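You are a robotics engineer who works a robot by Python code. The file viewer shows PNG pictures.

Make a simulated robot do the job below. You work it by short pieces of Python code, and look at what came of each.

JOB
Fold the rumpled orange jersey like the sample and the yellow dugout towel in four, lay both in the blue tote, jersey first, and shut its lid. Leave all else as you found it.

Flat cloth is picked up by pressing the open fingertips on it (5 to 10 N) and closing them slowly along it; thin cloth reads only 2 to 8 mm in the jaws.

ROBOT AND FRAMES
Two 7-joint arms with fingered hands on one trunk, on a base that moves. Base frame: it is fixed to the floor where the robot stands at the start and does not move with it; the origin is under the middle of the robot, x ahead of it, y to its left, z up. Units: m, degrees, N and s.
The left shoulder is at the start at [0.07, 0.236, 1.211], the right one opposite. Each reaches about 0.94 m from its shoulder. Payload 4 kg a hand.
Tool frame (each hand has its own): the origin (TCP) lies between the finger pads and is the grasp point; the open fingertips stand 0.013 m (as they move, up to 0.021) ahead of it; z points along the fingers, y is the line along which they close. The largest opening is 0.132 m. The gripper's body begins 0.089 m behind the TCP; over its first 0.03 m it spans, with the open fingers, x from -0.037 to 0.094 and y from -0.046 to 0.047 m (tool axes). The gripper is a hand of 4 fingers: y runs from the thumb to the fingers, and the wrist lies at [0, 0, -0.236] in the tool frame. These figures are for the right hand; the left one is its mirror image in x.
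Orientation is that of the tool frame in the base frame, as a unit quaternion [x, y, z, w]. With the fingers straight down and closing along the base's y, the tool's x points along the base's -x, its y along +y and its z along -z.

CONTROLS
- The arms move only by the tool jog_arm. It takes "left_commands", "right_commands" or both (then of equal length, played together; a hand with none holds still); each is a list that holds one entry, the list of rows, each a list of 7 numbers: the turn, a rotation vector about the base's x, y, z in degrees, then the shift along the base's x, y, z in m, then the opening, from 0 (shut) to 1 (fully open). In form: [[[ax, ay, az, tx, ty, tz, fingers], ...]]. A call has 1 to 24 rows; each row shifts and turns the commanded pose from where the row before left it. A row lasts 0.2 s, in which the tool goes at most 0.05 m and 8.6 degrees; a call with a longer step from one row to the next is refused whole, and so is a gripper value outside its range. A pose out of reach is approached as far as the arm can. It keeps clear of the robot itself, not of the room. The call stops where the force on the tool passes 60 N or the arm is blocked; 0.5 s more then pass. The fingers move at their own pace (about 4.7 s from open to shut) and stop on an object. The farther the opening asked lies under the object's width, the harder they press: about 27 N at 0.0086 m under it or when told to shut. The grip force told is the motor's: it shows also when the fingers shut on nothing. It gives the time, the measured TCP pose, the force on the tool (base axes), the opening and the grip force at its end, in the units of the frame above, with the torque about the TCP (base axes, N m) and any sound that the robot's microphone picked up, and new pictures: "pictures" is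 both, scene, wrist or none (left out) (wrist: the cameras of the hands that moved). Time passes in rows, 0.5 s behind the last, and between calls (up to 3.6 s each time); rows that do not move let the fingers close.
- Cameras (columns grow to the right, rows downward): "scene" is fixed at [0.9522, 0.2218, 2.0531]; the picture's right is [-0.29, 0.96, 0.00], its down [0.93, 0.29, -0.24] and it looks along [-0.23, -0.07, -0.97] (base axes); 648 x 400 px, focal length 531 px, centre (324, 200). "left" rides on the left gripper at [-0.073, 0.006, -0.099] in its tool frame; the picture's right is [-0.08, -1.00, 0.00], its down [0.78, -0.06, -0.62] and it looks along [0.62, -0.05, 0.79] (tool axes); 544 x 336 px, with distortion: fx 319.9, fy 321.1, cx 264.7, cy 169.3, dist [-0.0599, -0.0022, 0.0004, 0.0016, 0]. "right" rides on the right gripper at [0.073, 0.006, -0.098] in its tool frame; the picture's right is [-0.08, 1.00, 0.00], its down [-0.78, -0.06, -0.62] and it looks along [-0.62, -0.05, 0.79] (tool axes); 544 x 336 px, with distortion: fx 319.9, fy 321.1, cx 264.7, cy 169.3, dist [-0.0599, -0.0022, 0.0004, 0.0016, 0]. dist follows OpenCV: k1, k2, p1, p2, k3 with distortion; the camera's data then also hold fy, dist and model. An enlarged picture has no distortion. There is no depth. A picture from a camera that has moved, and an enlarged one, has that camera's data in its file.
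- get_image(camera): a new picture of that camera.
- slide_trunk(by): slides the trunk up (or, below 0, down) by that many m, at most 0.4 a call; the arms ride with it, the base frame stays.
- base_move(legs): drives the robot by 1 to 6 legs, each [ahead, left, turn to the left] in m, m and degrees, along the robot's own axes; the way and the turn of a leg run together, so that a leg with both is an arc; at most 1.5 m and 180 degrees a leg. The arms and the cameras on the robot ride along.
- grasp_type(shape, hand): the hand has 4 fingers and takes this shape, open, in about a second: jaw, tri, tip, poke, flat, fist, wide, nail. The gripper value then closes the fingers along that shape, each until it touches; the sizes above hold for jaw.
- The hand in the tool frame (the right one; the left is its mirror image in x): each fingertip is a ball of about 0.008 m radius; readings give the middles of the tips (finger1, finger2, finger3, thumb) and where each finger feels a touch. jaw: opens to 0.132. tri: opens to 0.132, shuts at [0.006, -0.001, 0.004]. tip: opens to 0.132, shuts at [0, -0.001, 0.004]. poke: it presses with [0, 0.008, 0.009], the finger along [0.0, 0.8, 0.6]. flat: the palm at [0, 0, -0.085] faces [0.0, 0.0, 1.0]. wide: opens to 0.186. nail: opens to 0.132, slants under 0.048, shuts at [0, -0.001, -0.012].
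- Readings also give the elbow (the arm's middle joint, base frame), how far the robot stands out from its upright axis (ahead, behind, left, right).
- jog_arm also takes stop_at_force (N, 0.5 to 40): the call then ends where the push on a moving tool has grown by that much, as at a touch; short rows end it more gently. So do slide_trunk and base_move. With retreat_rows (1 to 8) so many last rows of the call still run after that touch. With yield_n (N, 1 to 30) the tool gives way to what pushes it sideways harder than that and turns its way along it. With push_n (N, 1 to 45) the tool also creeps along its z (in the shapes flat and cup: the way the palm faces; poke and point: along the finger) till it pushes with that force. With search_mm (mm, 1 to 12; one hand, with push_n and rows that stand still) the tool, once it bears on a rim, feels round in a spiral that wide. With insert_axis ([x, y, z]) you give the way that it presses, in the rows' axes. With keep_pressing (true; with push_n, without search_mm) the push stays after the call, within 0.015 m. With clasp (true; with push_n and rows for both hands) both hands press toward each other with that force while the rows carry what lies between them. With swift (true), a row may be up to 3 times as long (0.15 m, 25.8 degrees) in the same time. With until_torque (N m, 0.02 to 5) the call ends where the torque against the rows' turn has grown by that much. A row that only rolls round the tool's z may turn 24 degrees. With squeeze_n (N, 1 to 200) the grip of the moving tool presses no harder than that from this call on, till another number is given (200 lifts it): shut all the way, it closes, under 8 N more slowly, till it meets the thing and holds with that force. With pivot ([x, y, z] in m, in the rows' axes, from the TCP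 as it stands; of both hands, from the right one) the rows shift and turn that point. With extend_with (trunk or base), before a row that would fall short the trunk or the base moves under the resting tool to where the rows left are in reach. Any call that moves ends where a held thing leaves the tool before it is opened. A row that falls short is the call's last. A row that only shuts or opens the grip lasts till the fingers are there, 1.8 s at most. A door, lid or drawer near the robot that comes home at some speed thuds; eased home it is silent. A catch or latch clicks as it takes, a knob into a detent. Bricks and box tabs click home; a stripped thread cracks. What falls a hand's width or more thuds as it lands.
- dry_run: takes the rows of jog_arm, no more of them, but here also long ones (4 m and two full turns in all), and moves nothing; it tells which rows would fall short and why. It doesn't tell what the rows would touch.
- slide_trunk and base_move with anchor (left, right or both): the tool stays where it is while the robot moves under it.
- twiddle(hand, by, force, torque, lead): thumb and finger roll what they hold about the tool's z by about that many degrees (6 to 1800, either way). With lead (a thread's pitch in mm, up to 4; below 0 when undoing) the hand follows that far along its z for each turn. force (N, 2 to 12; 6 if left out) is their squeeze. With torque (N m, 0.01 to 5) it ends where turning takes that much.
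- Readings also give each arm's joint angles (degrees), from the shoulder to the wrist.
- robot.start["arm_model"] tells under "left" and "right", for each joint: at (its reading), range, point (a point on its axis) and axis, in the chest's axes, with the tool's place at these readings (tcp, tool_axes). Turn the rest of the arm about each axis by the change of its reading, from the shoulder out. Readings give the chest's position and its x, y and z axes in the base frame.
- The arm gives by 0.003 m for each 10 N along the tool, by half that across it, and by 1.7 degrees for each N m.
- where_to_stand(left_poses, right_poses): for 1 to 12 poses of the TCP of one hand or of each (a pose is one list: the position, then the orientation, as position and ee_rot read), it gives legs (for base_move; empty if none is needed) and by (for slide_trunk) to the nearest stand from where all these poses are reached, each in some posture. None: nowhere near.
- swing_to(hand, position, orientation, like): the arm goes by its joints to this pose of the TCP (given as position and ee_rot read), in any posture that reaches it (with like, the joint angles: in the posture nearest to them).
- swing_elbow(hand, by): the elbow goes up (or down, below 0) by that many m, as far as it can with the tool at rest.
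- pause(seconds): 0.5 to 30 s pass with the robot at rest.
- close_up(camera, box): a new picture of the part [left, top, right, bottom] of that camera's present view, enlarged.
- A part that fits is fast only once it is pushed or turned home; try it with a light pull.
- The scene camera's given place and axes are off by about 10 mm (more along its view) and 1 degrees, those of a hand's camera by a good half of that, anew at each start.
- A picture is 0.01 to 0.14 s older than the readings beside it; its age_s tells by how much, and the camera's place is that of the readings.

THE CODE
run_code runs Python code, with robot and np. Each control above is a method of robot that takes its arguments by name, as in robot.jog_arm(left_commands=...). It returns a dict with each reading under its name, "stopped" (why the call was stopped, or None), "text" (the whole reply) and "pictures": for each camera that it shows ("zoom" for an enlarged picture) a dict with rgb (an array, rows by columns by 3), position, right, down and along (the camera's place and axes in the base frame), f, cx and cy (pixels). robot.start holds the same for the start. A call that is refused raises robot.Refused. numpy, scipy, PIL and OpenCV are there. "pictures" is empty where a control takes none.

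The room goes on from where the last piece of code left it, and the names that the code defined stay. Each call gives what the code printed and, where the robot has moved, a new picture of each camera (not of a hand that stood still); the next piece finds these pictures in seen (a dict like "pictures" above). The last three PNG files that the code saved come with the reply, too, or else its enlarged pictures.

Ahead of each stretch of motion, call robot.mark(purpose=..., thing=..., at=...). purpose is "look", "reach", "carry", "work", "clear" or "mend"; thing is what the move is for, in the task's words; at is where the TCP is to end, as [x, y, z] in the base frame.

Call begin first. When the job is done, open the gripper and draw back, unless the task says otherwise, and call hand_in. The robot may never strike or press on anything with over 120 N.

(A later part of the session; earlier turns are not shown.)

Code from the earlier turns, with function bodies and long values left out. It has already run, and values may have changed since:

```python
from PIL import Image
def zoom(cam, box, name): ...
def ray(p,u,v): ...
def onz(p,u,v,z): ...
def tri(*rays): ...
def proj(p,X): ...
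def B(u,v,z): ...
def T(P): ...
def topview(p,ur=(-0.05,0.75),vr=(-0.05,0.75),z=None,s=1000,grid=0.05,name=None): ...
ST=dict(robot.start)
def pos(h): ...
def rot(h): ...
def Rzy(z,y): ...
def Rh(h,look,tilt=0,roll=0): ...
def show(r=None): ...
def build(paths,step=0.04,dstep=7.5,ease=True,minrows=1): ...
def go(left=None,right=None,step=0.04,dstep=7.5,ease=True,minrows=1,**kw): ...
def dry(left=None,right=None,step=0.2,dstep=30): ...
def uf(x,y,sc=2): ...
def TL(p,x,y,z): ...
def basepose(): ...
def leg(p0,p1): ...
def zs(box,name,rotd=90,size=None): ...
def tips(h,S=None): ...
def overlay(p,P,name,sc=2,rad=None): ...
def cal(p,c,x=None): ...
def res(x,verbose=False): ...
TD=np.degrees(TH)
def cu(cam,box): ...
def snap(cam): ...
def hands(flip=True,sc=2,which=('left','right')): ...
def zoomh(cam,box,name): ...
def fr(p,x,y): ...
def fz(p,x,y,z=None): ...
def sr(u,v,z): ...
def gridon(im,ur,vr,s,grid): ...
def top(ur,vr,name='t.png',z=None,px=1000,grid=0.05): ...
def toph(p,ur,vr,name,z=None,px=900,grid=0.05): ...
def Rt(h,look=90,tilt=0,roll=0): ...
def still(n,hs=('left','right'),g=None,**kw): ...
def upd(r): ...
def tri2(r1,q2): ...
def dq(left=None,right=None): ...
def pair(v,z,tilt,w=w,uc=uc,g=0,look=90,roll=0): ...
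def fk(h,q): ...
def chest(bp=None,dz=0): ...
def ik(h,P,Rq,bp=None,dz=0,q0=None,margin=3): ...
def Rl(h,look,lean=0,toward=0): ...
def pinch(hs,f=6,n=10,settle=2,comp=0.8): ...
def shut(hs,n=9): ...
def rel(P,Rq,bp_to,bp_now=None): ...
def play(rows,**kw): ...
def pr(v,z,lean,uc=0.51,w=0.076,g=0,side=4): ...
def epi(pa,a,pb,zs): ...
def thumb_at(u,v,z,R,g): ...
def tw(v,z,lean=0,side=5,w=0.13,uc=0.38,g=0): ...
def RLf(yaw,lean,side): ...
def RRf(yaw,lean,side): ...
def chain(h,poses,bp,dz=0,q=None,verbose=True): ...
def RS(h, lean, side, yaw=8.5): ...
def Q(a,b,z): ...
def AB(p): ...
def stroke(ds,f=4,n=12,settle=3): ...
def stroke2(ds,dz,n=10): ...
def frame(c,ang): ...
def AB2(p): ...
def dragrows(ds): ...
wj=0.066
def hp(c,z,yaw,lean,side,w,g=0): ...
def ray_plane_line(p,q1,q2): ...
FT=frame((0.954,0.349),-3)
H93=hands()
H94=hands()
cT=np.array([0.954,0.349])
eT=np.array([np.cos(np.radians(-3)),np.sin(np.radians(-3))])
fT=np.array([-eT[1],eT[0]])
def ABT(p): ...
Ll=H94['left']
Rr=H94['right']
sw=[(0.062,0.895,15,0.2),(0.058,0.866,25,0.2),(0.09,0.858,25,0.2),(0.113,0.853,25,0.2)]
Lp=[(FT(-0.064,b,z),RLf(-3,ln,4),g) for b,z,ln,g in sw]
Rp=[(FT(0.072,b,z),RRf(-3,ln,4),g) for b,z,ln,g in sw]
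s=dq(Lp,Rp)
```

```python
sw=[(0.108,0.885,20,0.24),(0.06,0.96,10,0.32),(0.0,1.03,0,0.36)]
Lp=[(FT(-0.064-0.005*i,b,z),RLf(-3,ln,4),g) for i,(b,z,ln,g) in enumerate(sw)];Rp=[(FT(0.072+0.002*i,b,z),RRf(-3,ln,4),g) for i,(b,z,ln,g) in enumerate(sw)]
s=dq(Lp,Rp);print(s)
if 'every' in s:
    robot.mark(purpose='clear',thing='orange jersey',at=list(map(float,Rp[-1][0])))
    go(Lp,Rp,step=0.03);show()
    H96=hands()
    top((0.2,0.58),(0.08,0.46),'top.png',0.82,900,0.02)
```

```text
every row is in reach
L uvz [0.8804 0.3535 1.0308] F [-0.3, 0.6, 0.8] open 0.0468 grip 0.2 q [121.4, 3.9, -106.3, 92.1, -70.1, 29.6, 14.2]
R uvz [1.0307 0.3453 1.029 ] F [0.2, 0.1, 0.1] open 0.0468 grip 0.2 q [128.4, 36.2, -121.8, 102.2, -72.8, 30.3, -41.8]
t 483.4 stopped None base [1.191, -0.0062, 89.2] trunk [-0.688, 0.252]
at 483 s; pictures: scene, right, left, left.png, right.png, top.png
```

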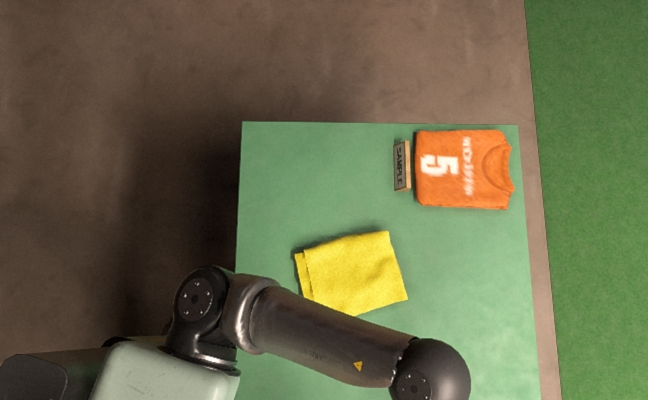

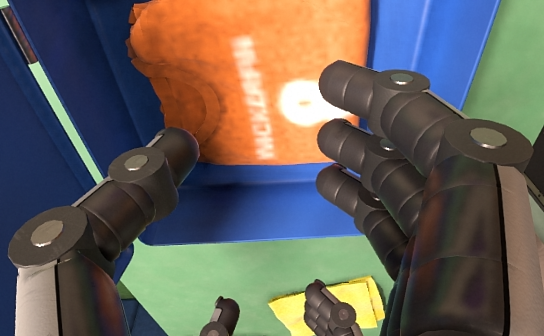

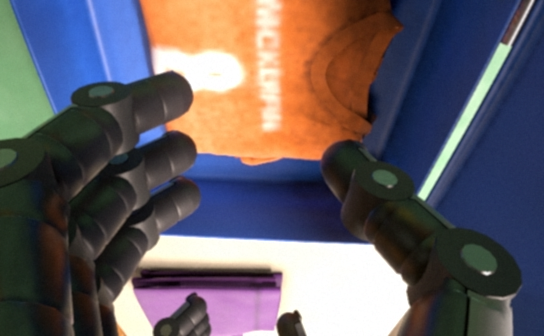

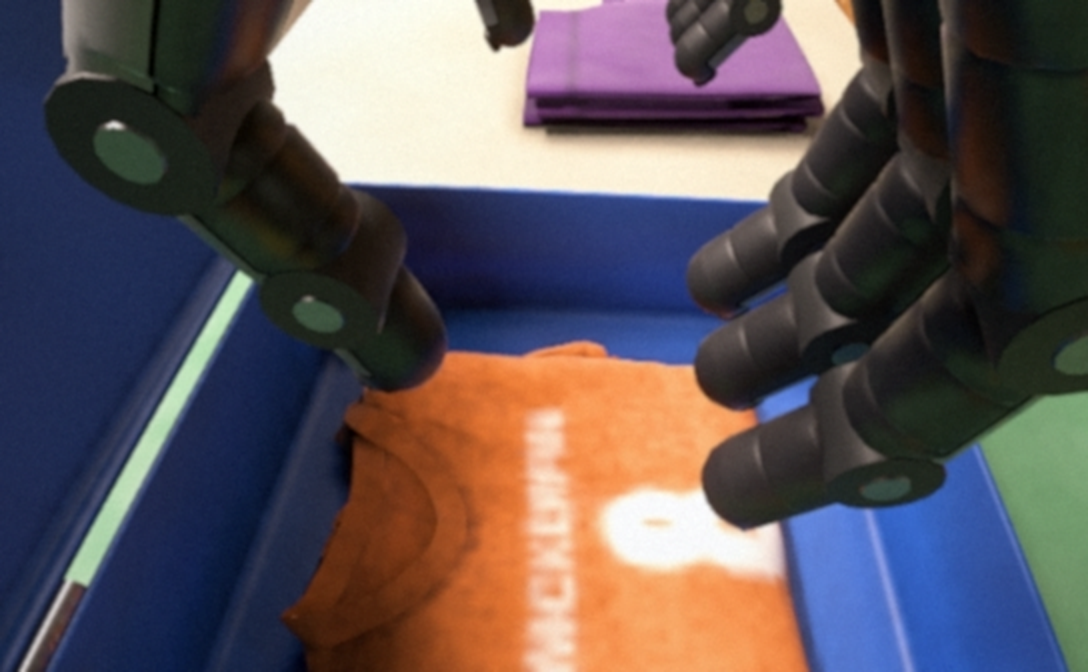

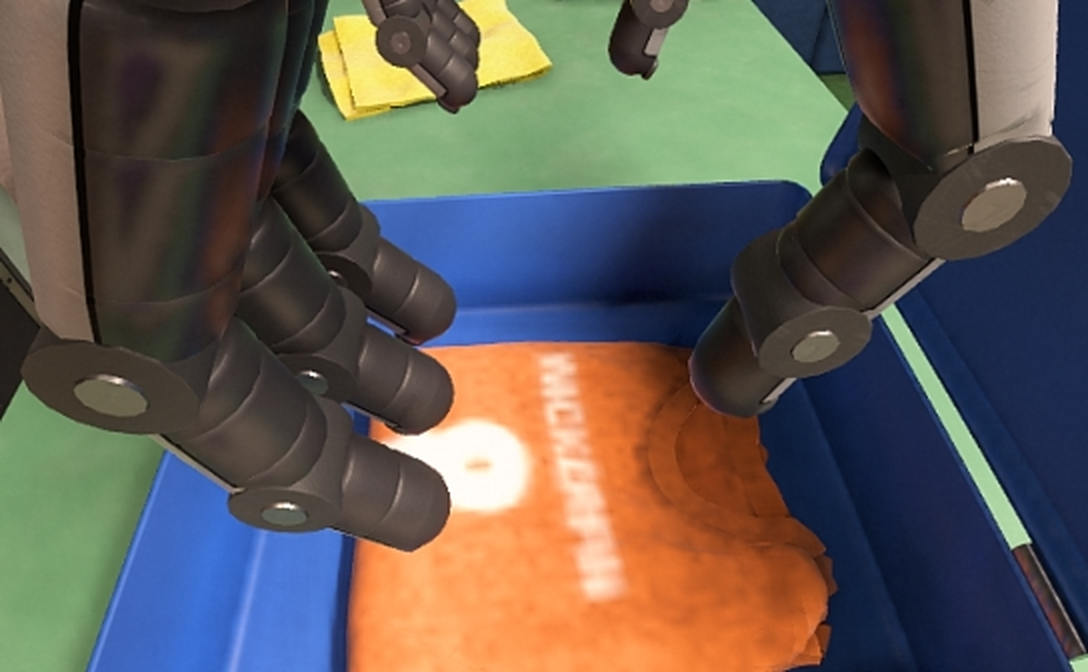

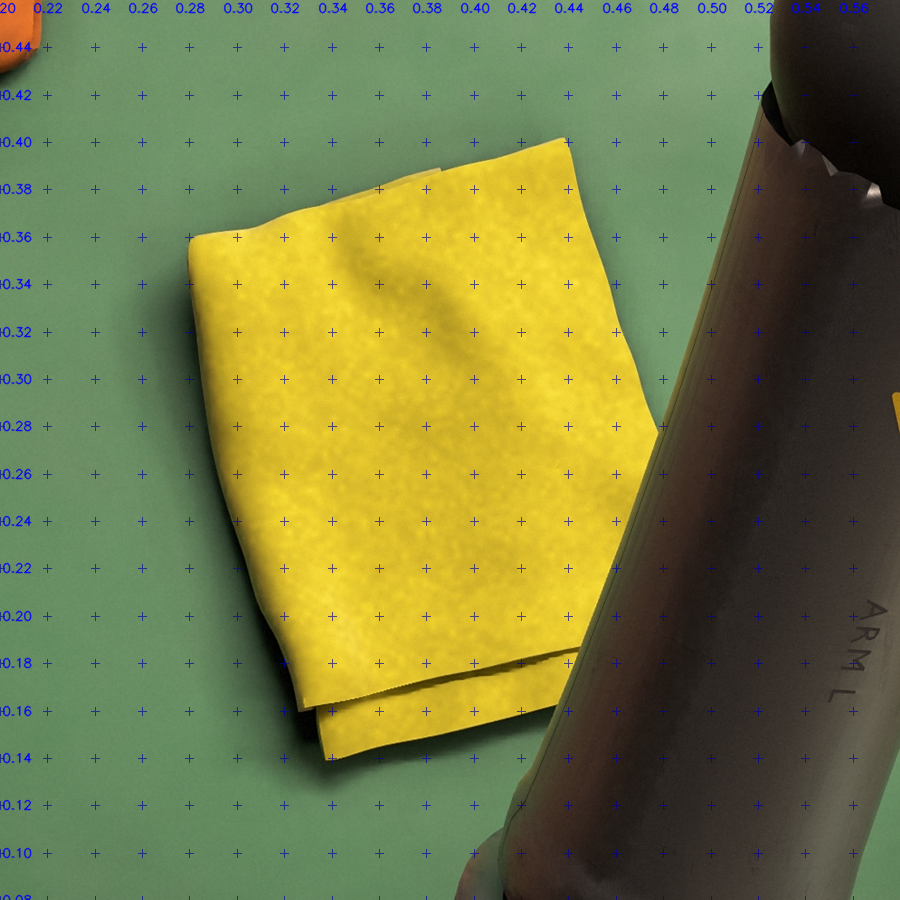

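```python
toph(H96['left'],(0.78,1.13),(0.17,0.53),'a.png',0.835,700,0.02)
toph(H96['right'],(0.78,1.13),(0.17,0.53),'b.png',0.835,700,0.02)
bp=(0.67,-0.115,126)
robot.mark(purpose='reach',thing='yellow dugout towel',at=list(map(float,B(0.298,0.334,0.83))))
r=upd(robot.base_move(legs=[leg(basepose(),bp)]));print(basepose())
Lp=[(B(0.37,0.245,0.96),RS('left',0,3,-8),0.32),(B(0.333,0.196,0.885),RS('left',0,3,16),0.30)]
Rp=[(B(0.39,0.385,0.96),RS('right',0,3,-12),0.32),(B(0.298,0.334,0.885),RS('right',0,3,10),0.30)]
s=dq(Lp,Rp);print(s)
if 'every' in s:
    go(Lp,Rp,step=0.035);show()
    H97=hands()
Image.fromarray(np.hstack([np.array(Image.open('a.png').convert('RGB')),np.array(Image.open('b.png').convert('RGB'))])).save('ab.png')
```

```text
(np.float64(0.6706712060013258), np.float64(-0.12286254520696058), np.float64(127.64800073934208))
every row is in reach
L uvz [0.3326 0.1955 0.8851] F [-0.3, 0.5, 0.4] open 0.0396 grip 0.0 q [106.1, 22.8, -110.9, 116.0, -69.8, 3.9, 70.1]
R uvz [0.2974 0.3331 0.8852] F [0.1, -0.1, -0.1] open 0.0404 grip 0.0 q [109.4, -2.9, -127.3, 72.7, -57.1, 31.9, -74.5]
t 489.3 stopped None base [1.1896, -0.0303, 143.9] trunk [-0.688, 0.252]
at 489 s; pictures: scene, right, left, left.png, right.png, ab.png
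```

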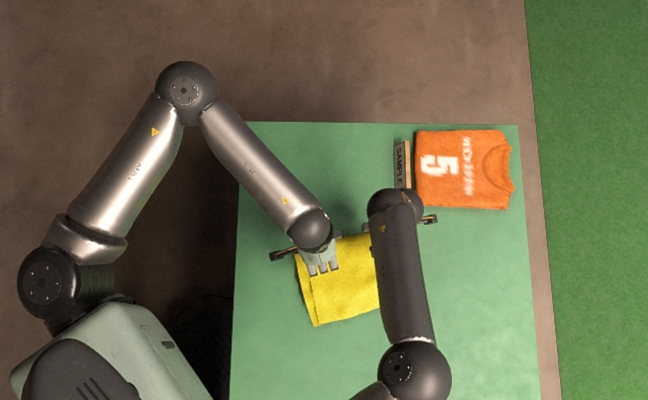

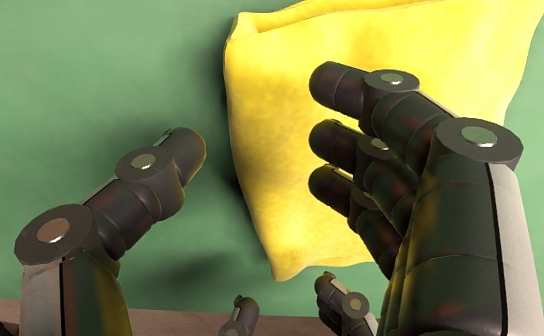

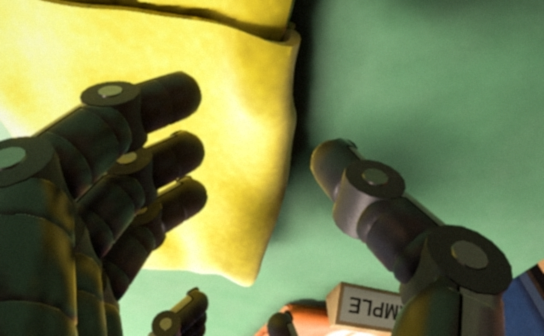

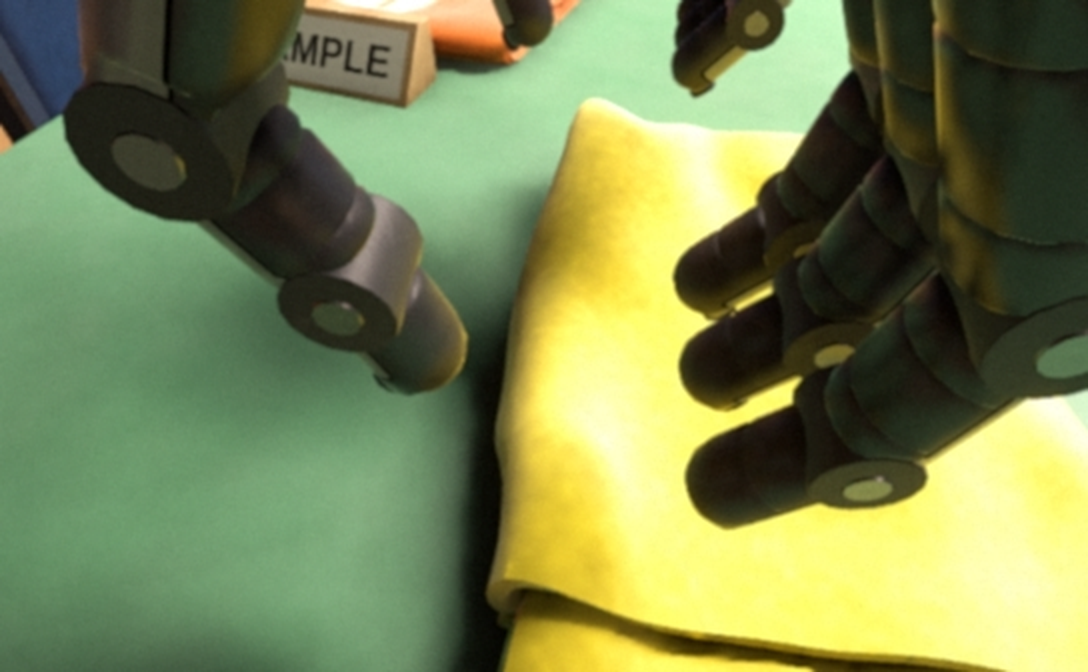

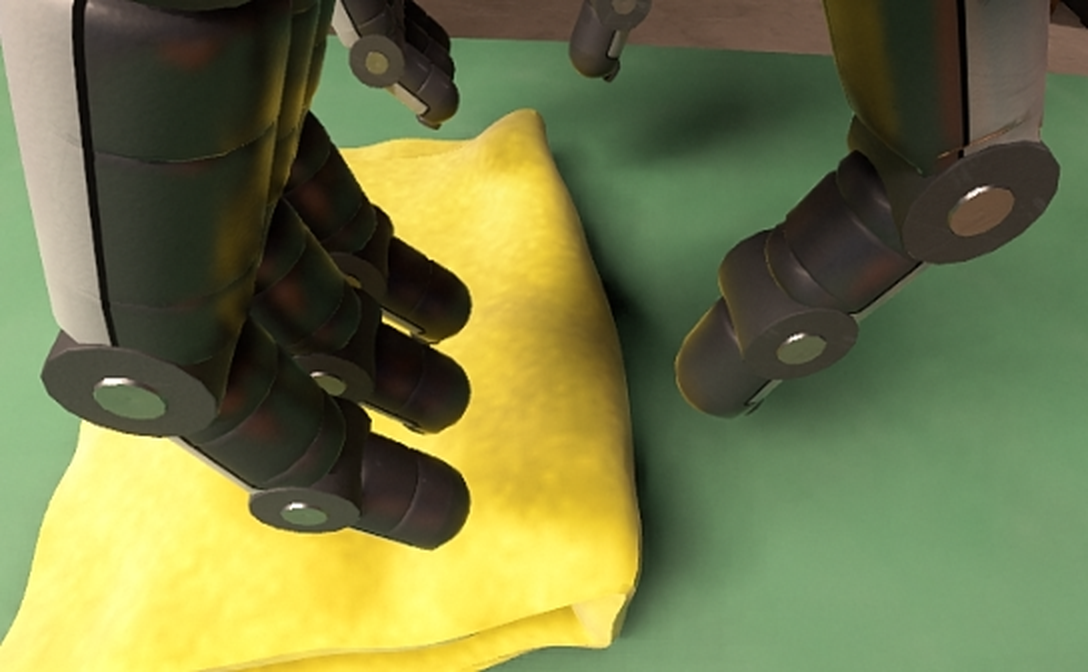

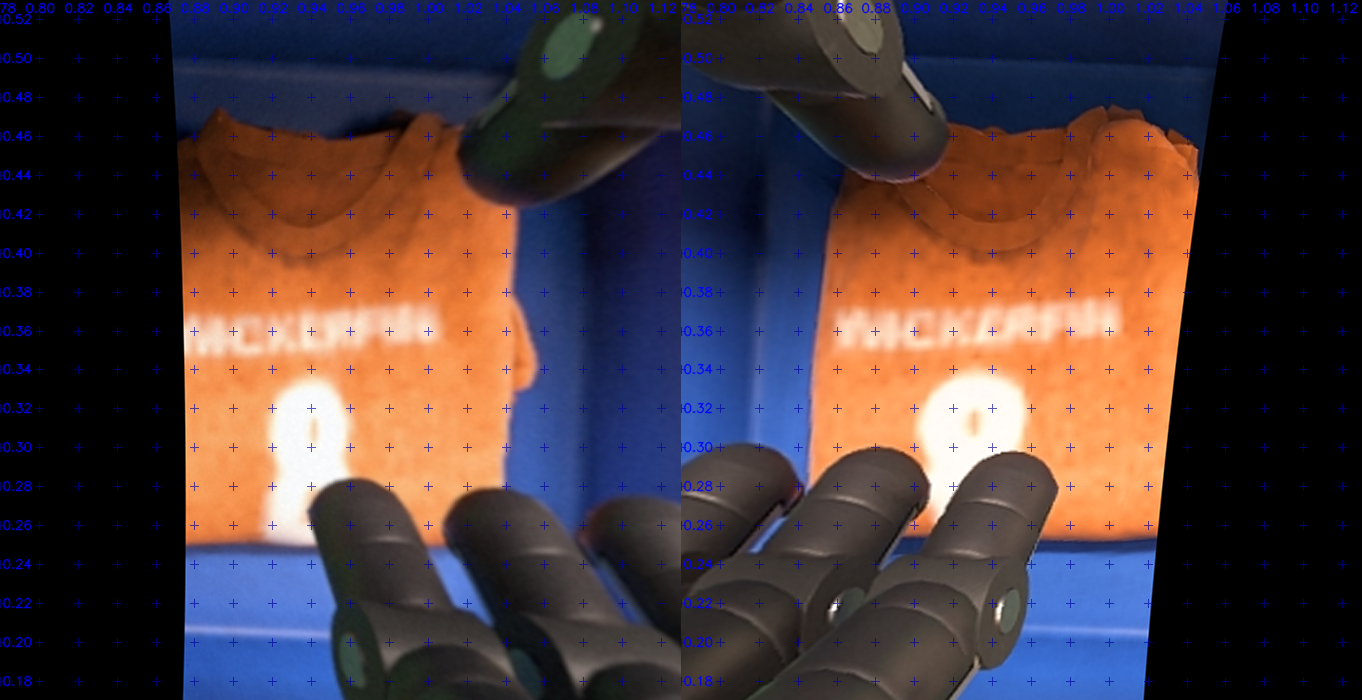

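```python
Ll=H97['left'];Rr=H97['right']
for z in(0.812,0.822): print(z,[fz(Ll,*q,z)[:2].tolist() for q in[(489,595),(500,510),(497,430),(512,320)]],[fz(Rr,*q,z)[:2].tolist() for q in[(615,640),(638,570),(636,480),(625,380)]])
for h in('left','right'): print(h,[T(x).round(3).tolist() for x in tips(h)])
```

```text
0.812 [[0.321, 0.1687], [0.3143, 0.1908], [0.3031, 0.2141], [0.2899, 0.2567]] [[0.2826, 0.3611], [0.2774, 0.3424], [0.2788, 0.3153], [0.2836, 0.2784]]
0.822 [[0.3232, 0.1658], [0.3169, 0.1866], [0.3064, 0.2085], [0.294, 0.2484]] [[0.2831, 0.364], [0.2782, 0.3464], [0.2796, 0.3208], [0.2841, 0.2861]]
left [[0.367, 0.181, 0.879], [0.359, 0.203, 0.881], [0.353, 0.225, 0.88], [0.303, 0.187, 0.881]]
right [[0.321, 0.361, 0.877], [0.325, 0.338, 0.88], [0.329, 0.315, 0.881], [0.268, 0.328, 0.881]]
at 489 s; pictures: none, as the robot has not moved
```

```python
for ln in(-12,-9,-6):
    Lp=[(B(0.3315,0.195,0.855),RS('left',ln,3,17),0.29),(B(0.3315,0.195,0.83),RS('left',ln,3,17),0.29)]
    Rp=[(B(0.296,0.3325,0.855),RS('right',ln,3,9),0.29),(B(0.296,0.3325,0.83),RS('right',ln,3,9),0.29)]
    s=dq(Lp,Rp);print(ln,s)
    if 'every' in s: break
if 'every' in s:
    go(Lp,Rp,step=0.016);show()
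    H98=hands()
```

```text
-12 every row is in reach
L uvz [0.3316 0.1946 0.8305] F [-0.4, 0.2, 0.9] open 0.0378 grip 0.1 q [97.1, 32.3, -112.5, 113.4, -58.3, 1.6, 59.2]
R uvz [0.296  0.3324 0.83  ] F [0.1, -0.6, 0.8] open 0.0388 grip 0.1 q [98.6, -19.8, -139.2, 46.3, -67.7, 44.9, -84.6]
t 491.3 stopped None base [1.1896, -0.0303, 143.9] trunk [-0.688, 0.252]
at 491 s; pictures: scene, right, left, left.png, right.png
```

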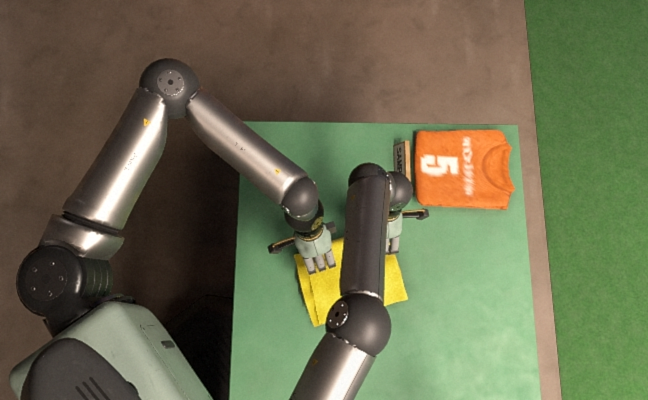

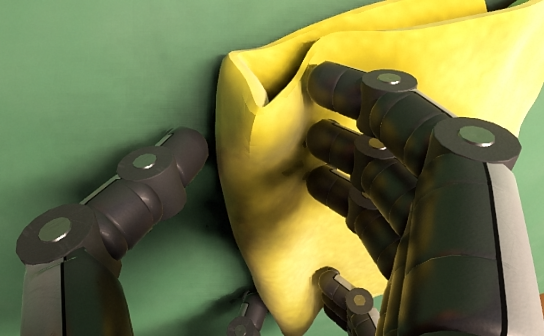

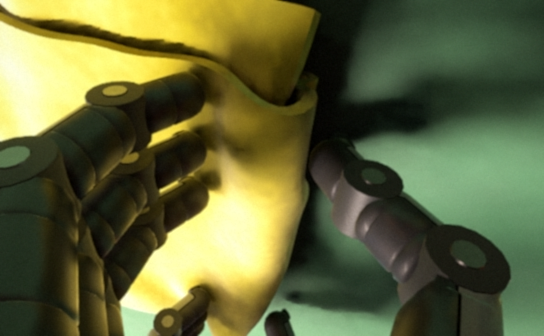

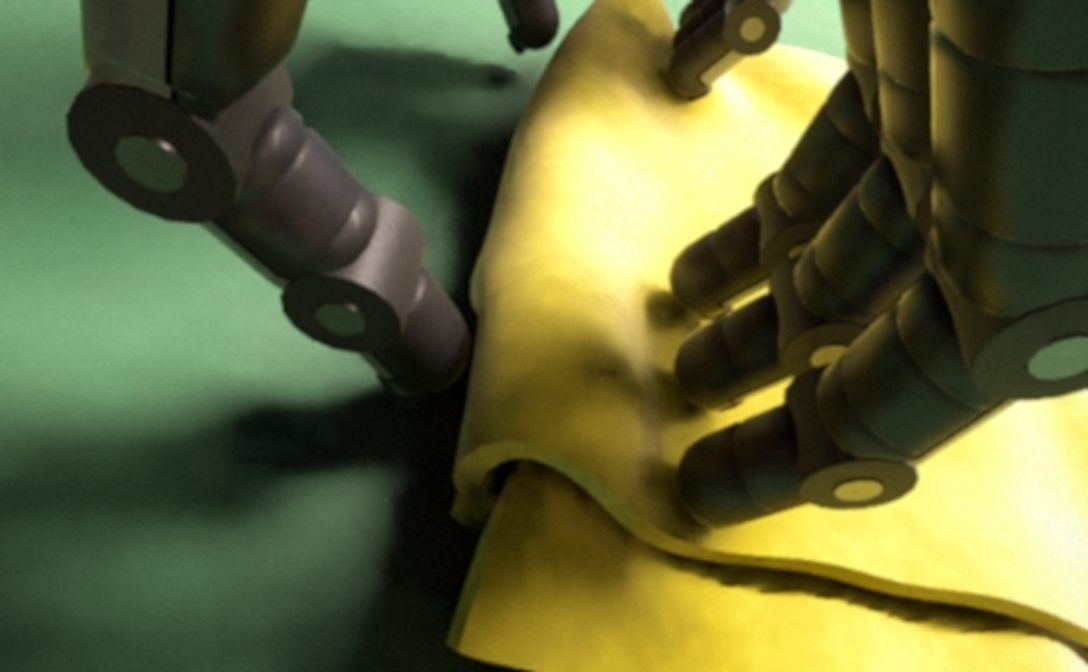

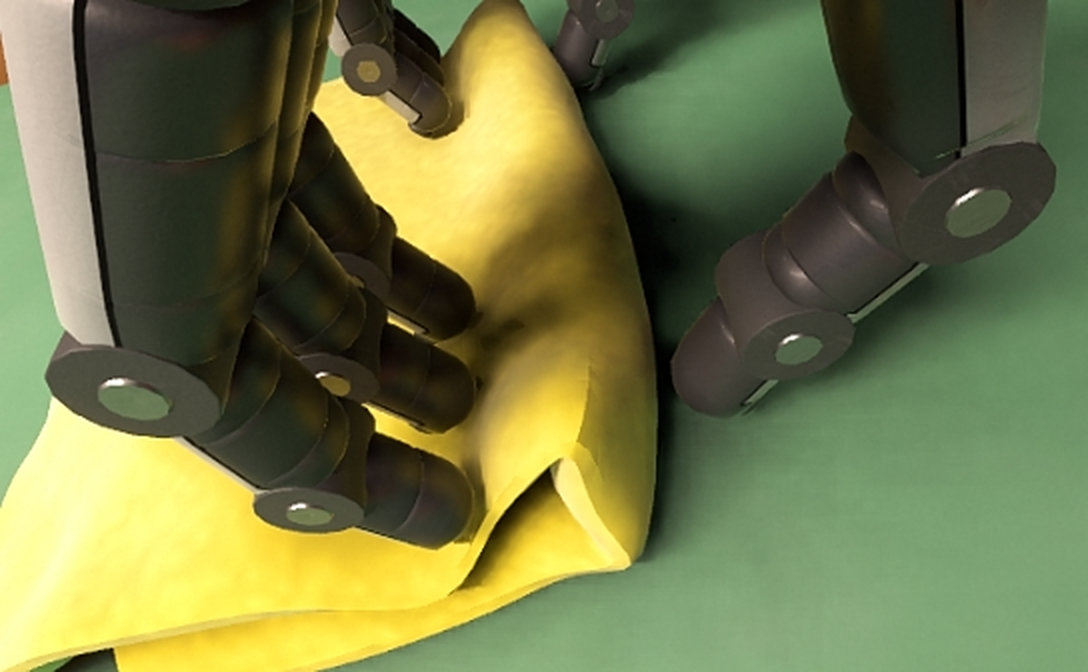

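```python
pinch(['left','right'],f=5,n=9,settle=3,comp=0.6)
pL,pR=T(pos('left')),T(pos('right'));sep=np.linalg.norm(pL[:2]-pR[:2]);hd=np.degrees(np.arctan2(pR[1]-pL[1],pR[0]-pL[0]));print(sep,hd)
wt=sep/2-0.002
def ht(c,z,line,lean,side,g=0,w=None):
    w=wt if w is None else w
    Fq=frame(c,line);return (Fq(-w,0,z),RLf(line,lean,side),g),(Fq(w,0,z),RRf(line,lean,side),g)
c0=(pL[:2]+pR[:2])/2
ws=[ht(c0+[0.03,0.008],0.885,hd,-6,3),ht(c0+[0.09,0.025],0.975,hd-3,0,3),ht(c0+[0.12,0.035],1.02,hd-12,0,4)]
Lp=[a for a,b in ws];Rp=[b for a,b in ws]
s=dq(Lp,Rp);print(s)
if 'every' in s:
    robot.mark(purpose='carry',thing='yellow dugout towel',at=list(map(float,FT(0.08,-0.075,0.875))))
    go(Lp,Rp,step=0.022);show()
    H99=hands()
```

```text
L uvz [0.3427 0.1992 0.8277] F [-1.9, 0.4, 5.4] open 0.016 grip 27.1 q [96.3, 30.7, -112.0, 113.2, -58.2, 0.7, 60.5]
R uvz [0.3087 0.3333 0.8266] F [-0.7, -1.7, 4.5] open 0.016 grip 26.8 q [99.4, -16.3, -136.0, 51.8, -67.4, 40.7, -83.1]
t 494.5 stopped None base [1.1896, -0.0303, 143.9] trunk [-0.688, 0.252]
left [[-0.0232, 0.0114, 0.0021], [-0.0002, 0.0152, 0.0042], [0.0232, 0.0105, 0.0041], [0.0005, -0.009, -0.0003]] None
right [[0.0226, 0.0108, 0.0033], [0.0004, 0.0139, 0.0046], [-0.0226, 0.0107, 0.0022], [-0.0003, -0.0088, -0.0007]] None
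0.13833538954295097 104.24294533783667
every row is in reach
L uvz [0.4497 0.233  1.0181] F [-0.8, 0.3, -0.1] open 0.0126 grip 27.0 q [123.2, 7.6, -101.8, 112.3, -69.2, 24.3, 71.5]
R uvz [0.4433 0.3681 1.0176] F [0.6, -0.1, -0.3] open 0.0108 grip 26.8 q [124.4, 24.3, -117.7, 99.4, -71.3, 32.8, -71.9]
t 498.1 stopped None base [1.1896, -0.0303, 143.9] trunk [-0.688, 0.252]
at 499 s; pictures: scene, right, left, left.png, right.png
```

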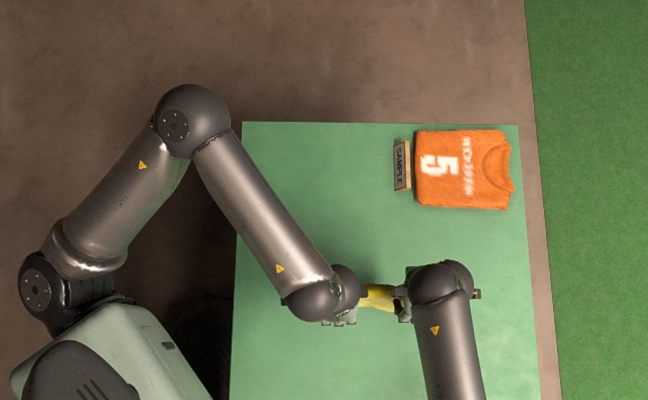

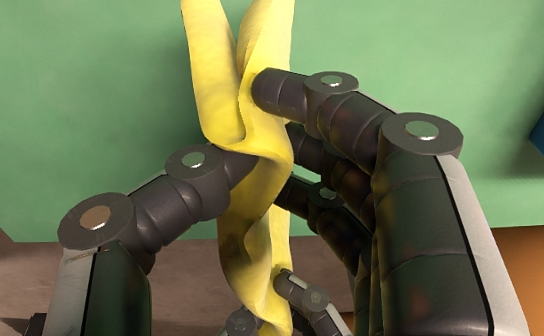

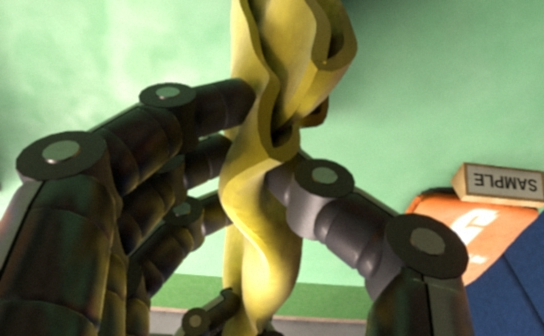

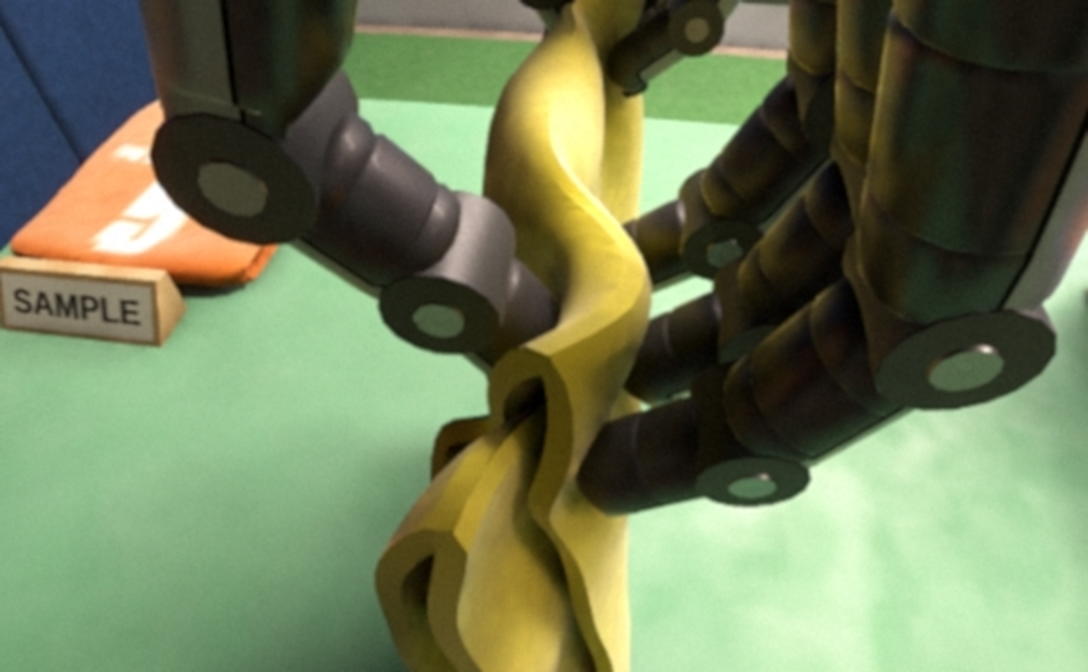

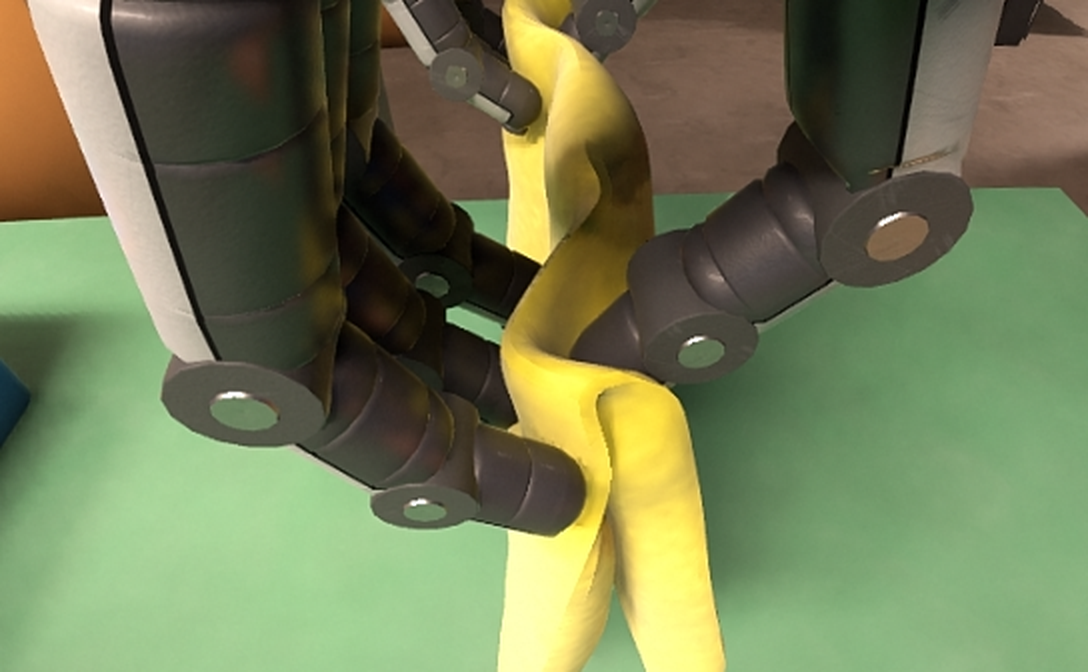

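```python
show()
print(basepose())
```

```text
L uvz [0.4497 0.233  1.0181] F [-0.8, 0.3, -0.1] open 0.0126 grip 27.0 q [123.2, 7.6, -101.8, 112.3, -69.2, 24.3, 71.5]
R uvz [0.4433 0.3681 1.0176] F [0.6, -0.1, -0.3] open 0.0108 grip 26.8 q [124.4, 24.3, -117.7, 99.4, -71.3, 32.8, -71.9]
t 498.1 stopped None base [1.1896, -0.0303, 143.9] trunk [-0.688, 0.252]
(np.float64(0.6706432197499723), np.float64(-0.12295854921591429), np.float64(127.64800073934208))
at 499 s; pictures: none, as the robot has not moved
```

```python
P=hands()
s=robot.get_image(camera='scene')['pictures']['scene']
Image.fromarray(s['rgb']).resize((1296,800),Image.LANCZOS).save('scene.png')
print(cT,eT,fT,wt,TD)
print(rot('left').as_matrix().round(2),rot('right').as_matrix().round(2))
print([k for k in ST])
```

```text
[0.954 0.349] [ 0.99862953 -0.05233596] [0.05233596 0.99862953] 0.06716769477147548 16.251999260657932
[[-0.32  0.95 -0.02]
 [ 0.95  0.32  0.05]
 [ 0.06 -0.   -1.  ]] [[-0.31  0.95  0.03]
 [ 0.95  0.31 -0.07]
 [-0.08  0.   -1.  ]]
['stopped', 'text', 'clock', 'left_position', 'left_ee_rot', 'left_contact_force', 'left_torque', 'left_opening', 'left_finger_force', 'left_shape', 'left_fingertips', 'left_joint angles', 'left_elbow', 'right_position', 'right_ee_rot', 'right_contact_force', 'right_torque', 'right_opening', 'right_finger_force', 'right_shape', 'right_fingertips', 'right_joint angles', 'right_elbow', 'trunk travel left (down, up)', 'robot x, y, heading', 'stands out', 'chest position', 'chest axes', 'pictures', 'arm_model', "left joints allow a turn about the tool's z of", "right joints allow a turn about the tool's z of", 'left hand out of reach, approached as far as the arm can', 'stopped in row 5 (left hand)', 'left_mean force', 'right_mean force', 'right hand out of reach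, approached as far as the arm can', 'stopped in row 8 (left hand)', 'cut short']
at 500 s; pictures: left.png, right.png, scene.png
```

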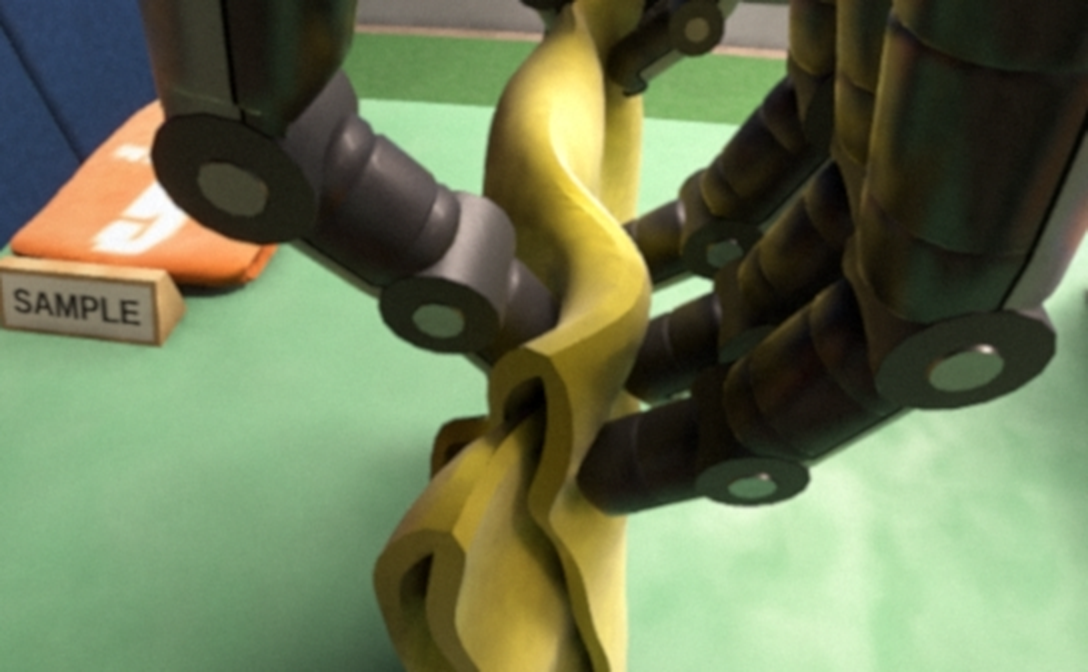

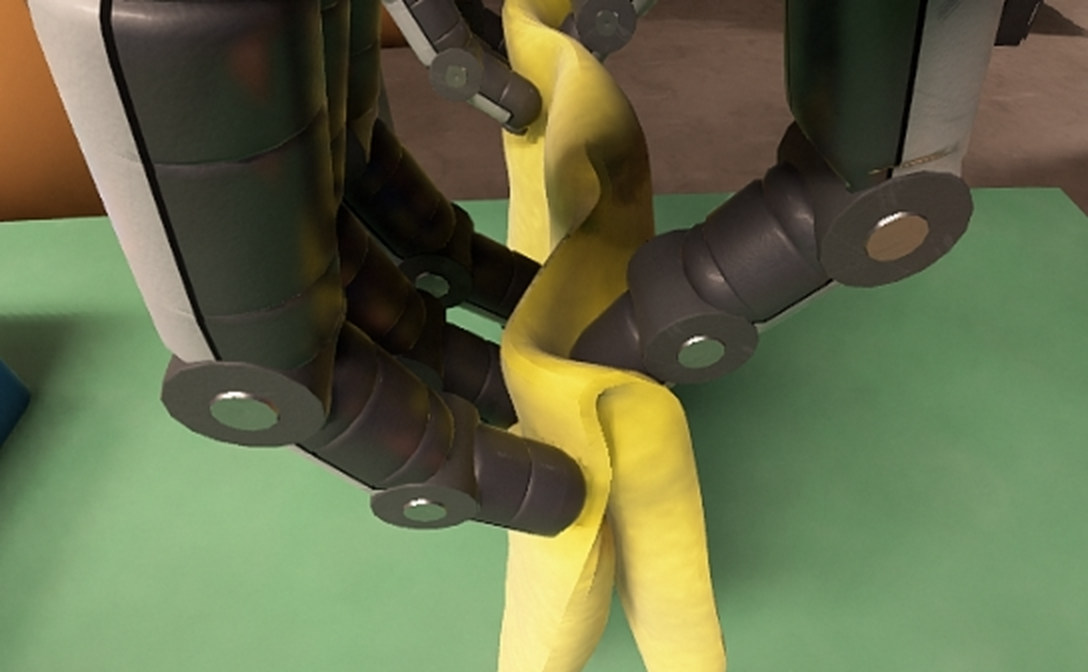

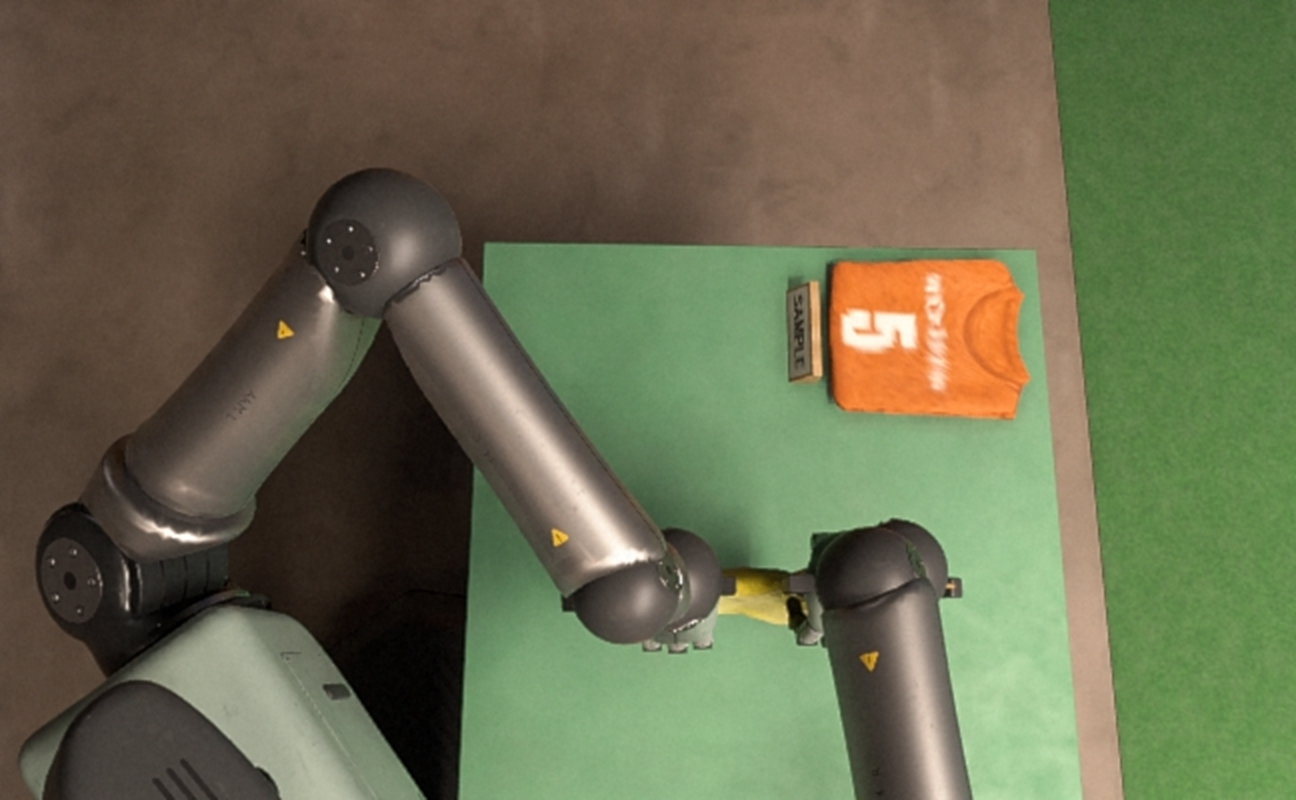

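```python
bpT=(0.678,-0.105,73)
def cc(a,b): return tuple(np.array(cT)+a*eT+b*fT)
# current relative orientation vs ht
L0,R0=ht((0.4465,0.3005),1.018,92.7,0,4)
print('dev',np.degrees((L0[1]*rot('left').inv()).magnitude()),np.degrees((R0[1]*rot('right').inv()).magnitude()),L0[0]-pos('left'),R0[0]-pos('right'))
Lc,Rc=ht(cc(0.0,0.0),1.09,-3,0,4)
Lr=(*rel(Lc[0],Lc[1],bpT),0);Rr=(*rel(Rc[0],Rc[1],bpT),0)
print(T(Lr[0]),T(Rr[0]))
print(dq([Lr],[Rr]))
path=[(0.0,1.09,0),(0.085,1.02,0),(0.085,0.985,0),(0.04,0.93,5),(-0.06,0.875,10)]
for i,h in enumerate(('left','right')):
    ps=[ht(cc(0.004,b),z,-3,l,4)[i][:2] for b,z,l in path]
    for o in chain(h,ps,bpT): print(h,o)
```

```text
dev 0.7199603613884543 0.8233225422497764 [-1.82201372e-04  3.81297744e-04 -1.00000000e-04] [ 0.0001889 -0.0004655  0.0004   ]
[0.41837112 0.3121603  1.09      ] [0.50172502 0.41750793 1.09      ]
every row is in reach
left (np.float64(0.0), np.float64(0.0), [133.0, -0.0, -114.0, 87.0, -63.0, 43.0, 14.0], [0.58, 0.27, 1.44])
left (np.float64(0.0), np.float64(0.0), [123.0, -4.0, -125.0, 73.0, -59.0, 42.0, 4.0], [0.61, 0.3, 1.38])
left (np.float64(0.0), np.float64(0.0), [120.0, -4.0, -125.0, 74.0, -57.0, 38.0, 6.0], [0.61, 0.31, 1.37])
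left (np.float64(0.0), np.float64(0.0), [117.0, -3.0, -123.0, 88.0, -54.0, 23.0, 16.0], [0.61, 0.32, 1.35])
left (np.float64(0.0), np.float64(0.0), [115.0, -8.0, -120.0, 104.0, -55.0, 6.0, 34.0], [0.64, 0.31, 1.34])
right (np.float64(0.0), np.float64(0.0), [131.0, 33.0, -118.0, 96.0, -81.0, 36.0, -46.0], [1.15, 0.07, 1.4])
right (np.float64(0.0), np.float64(0.0), [120.0, 22.0, -123.0, 76.0, -74.0, 35.0, -52.0], [1.11, 0.14, 1.36])
right (np.float64(0.0), np.float64(0.0), [117.0, 23.0, -123.0, 78.0, -71.0, 32.0, -51.0], [1.12, 0.15, 1.34])
right (np.float64(0.0), np.float64(0.0), [114.0, 34.0, -122.0, 97.0, -64.0, 17.0, -42.0], [1.17, 0.11, 1.32])
right (np.float64(0.0), np.float64(0.0), [113.0, 48.0, -125.0, 122.0, -59.0, -2.0, -35.0], [1.23, 0.04, 1.29])
at 500 s; pictures: scene
```

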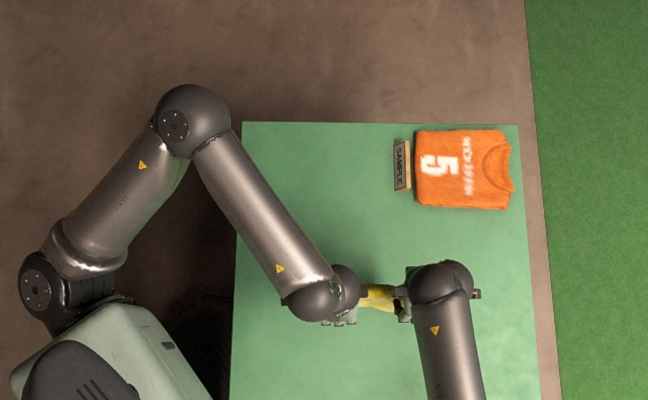

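```python
show();print(basepose())
c0=np.array([0.4465,0.3005]);c1=(T(Lr[0])[:2]+T(Rr[0])[:2])/2
l1=-3+(basepose()[2]-bpT[2])
wp=[ht(tuple(c0+(c1-c0)*s),1.018+(1.09-1.018)*s,92.7+(l1-92.7)*s,0,4) for s in(0.25,0.5,0.75,1)]
print(T(wp[-1][0][0]),T(Lr[0]))
ok=dq([w[0] for w in wp],[w[1] for w in wp]);print(ok)
if 'every' in ok:
    robot.mark(purpose='carry',thing='yellow dugout towel',at=[float(x) for x in FT(0,0,1.09)])
    r=go([w[0] for w in wp],[w[1] for w in wp],step=0.03,dstep=6)
    show()
    if not r['stopped'] and ST['left_opening']>0.006 and ST['right_opening']>0.006:
        r=upd(robot.base_move(legs=[leg(basepose(),bpT)]));show();print(basepose())
P=hands()
```

```text
L uvz [0.4497 0.233  1.0181] F [-0.8, 0.3, -0.1] open 0.0126 grip 27.0 q [123.2, 7.6, -101.8, 112.3, -69.2, 24.3, 71.5]
R uvz [0.4433 0.3681 1.0176] F [0.6, -0.1, -0.3] open 0.0108 grip 26.8 q [124.4, 24.3, -117.7, 99.4, -71.3, 32.8, -71.9]
t 498.1 stopped None base [1.1896, -0.0303, 143.9] trunk [-0.688, 0.252]
(np.float64(0.6706432197499723), np.float64(-0.12295854921591429), np.float64(127.64800073934208))
[0.41837112 0.3121603  1.09      ] [0.41837112 0.3121603  1.09      ]
every row is in reach
L uvz [0.4189 0.3131 1.0906] F [-0.1, 0.6, 0.2] open 0.0116 grip 27.6 q [131.2, 2.1, -109.5, 89.9, -66.8, 40.0, 14.6]
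R uvz [0.5019 0.4183 1.0907] F [-0.3, -0.2, -0.2] open 0.0092 grip 27.2 q [137.3, 32.4, -124.7, 100.8, -73.4, 39.1, -41.5]
t 502.4 stopped None base [1.1896, -0.0303, 143.9] trunk [-0.688, 0.252]
L uvz [0.8989 0.3437 1.0903] F [1.2, 0.7, 0.1] open 0.0112 grip 27.4 q [131.9, 2.0, -110.6, 90.2, -65.4, 40.7, 14.8]
R uvz [1.0329 0.3321 1.0905] F [-0.8, -0.3, -0.2] open 0.0088 grip 27.5 q [137.3, 32.2, -124.6, 100.8, -73.5, 38.9, -41.1]
t 505.3 stopped None base [1.1892, -0.0077, 87.3] trunk [-0.688, 0.252]
(np.float64(0.6765840965200277), np.float64(-0.10114969818696236), np.float64(71.04800073934206))
at 506 s; pictures: scene, right, left, left.png, right.png
```

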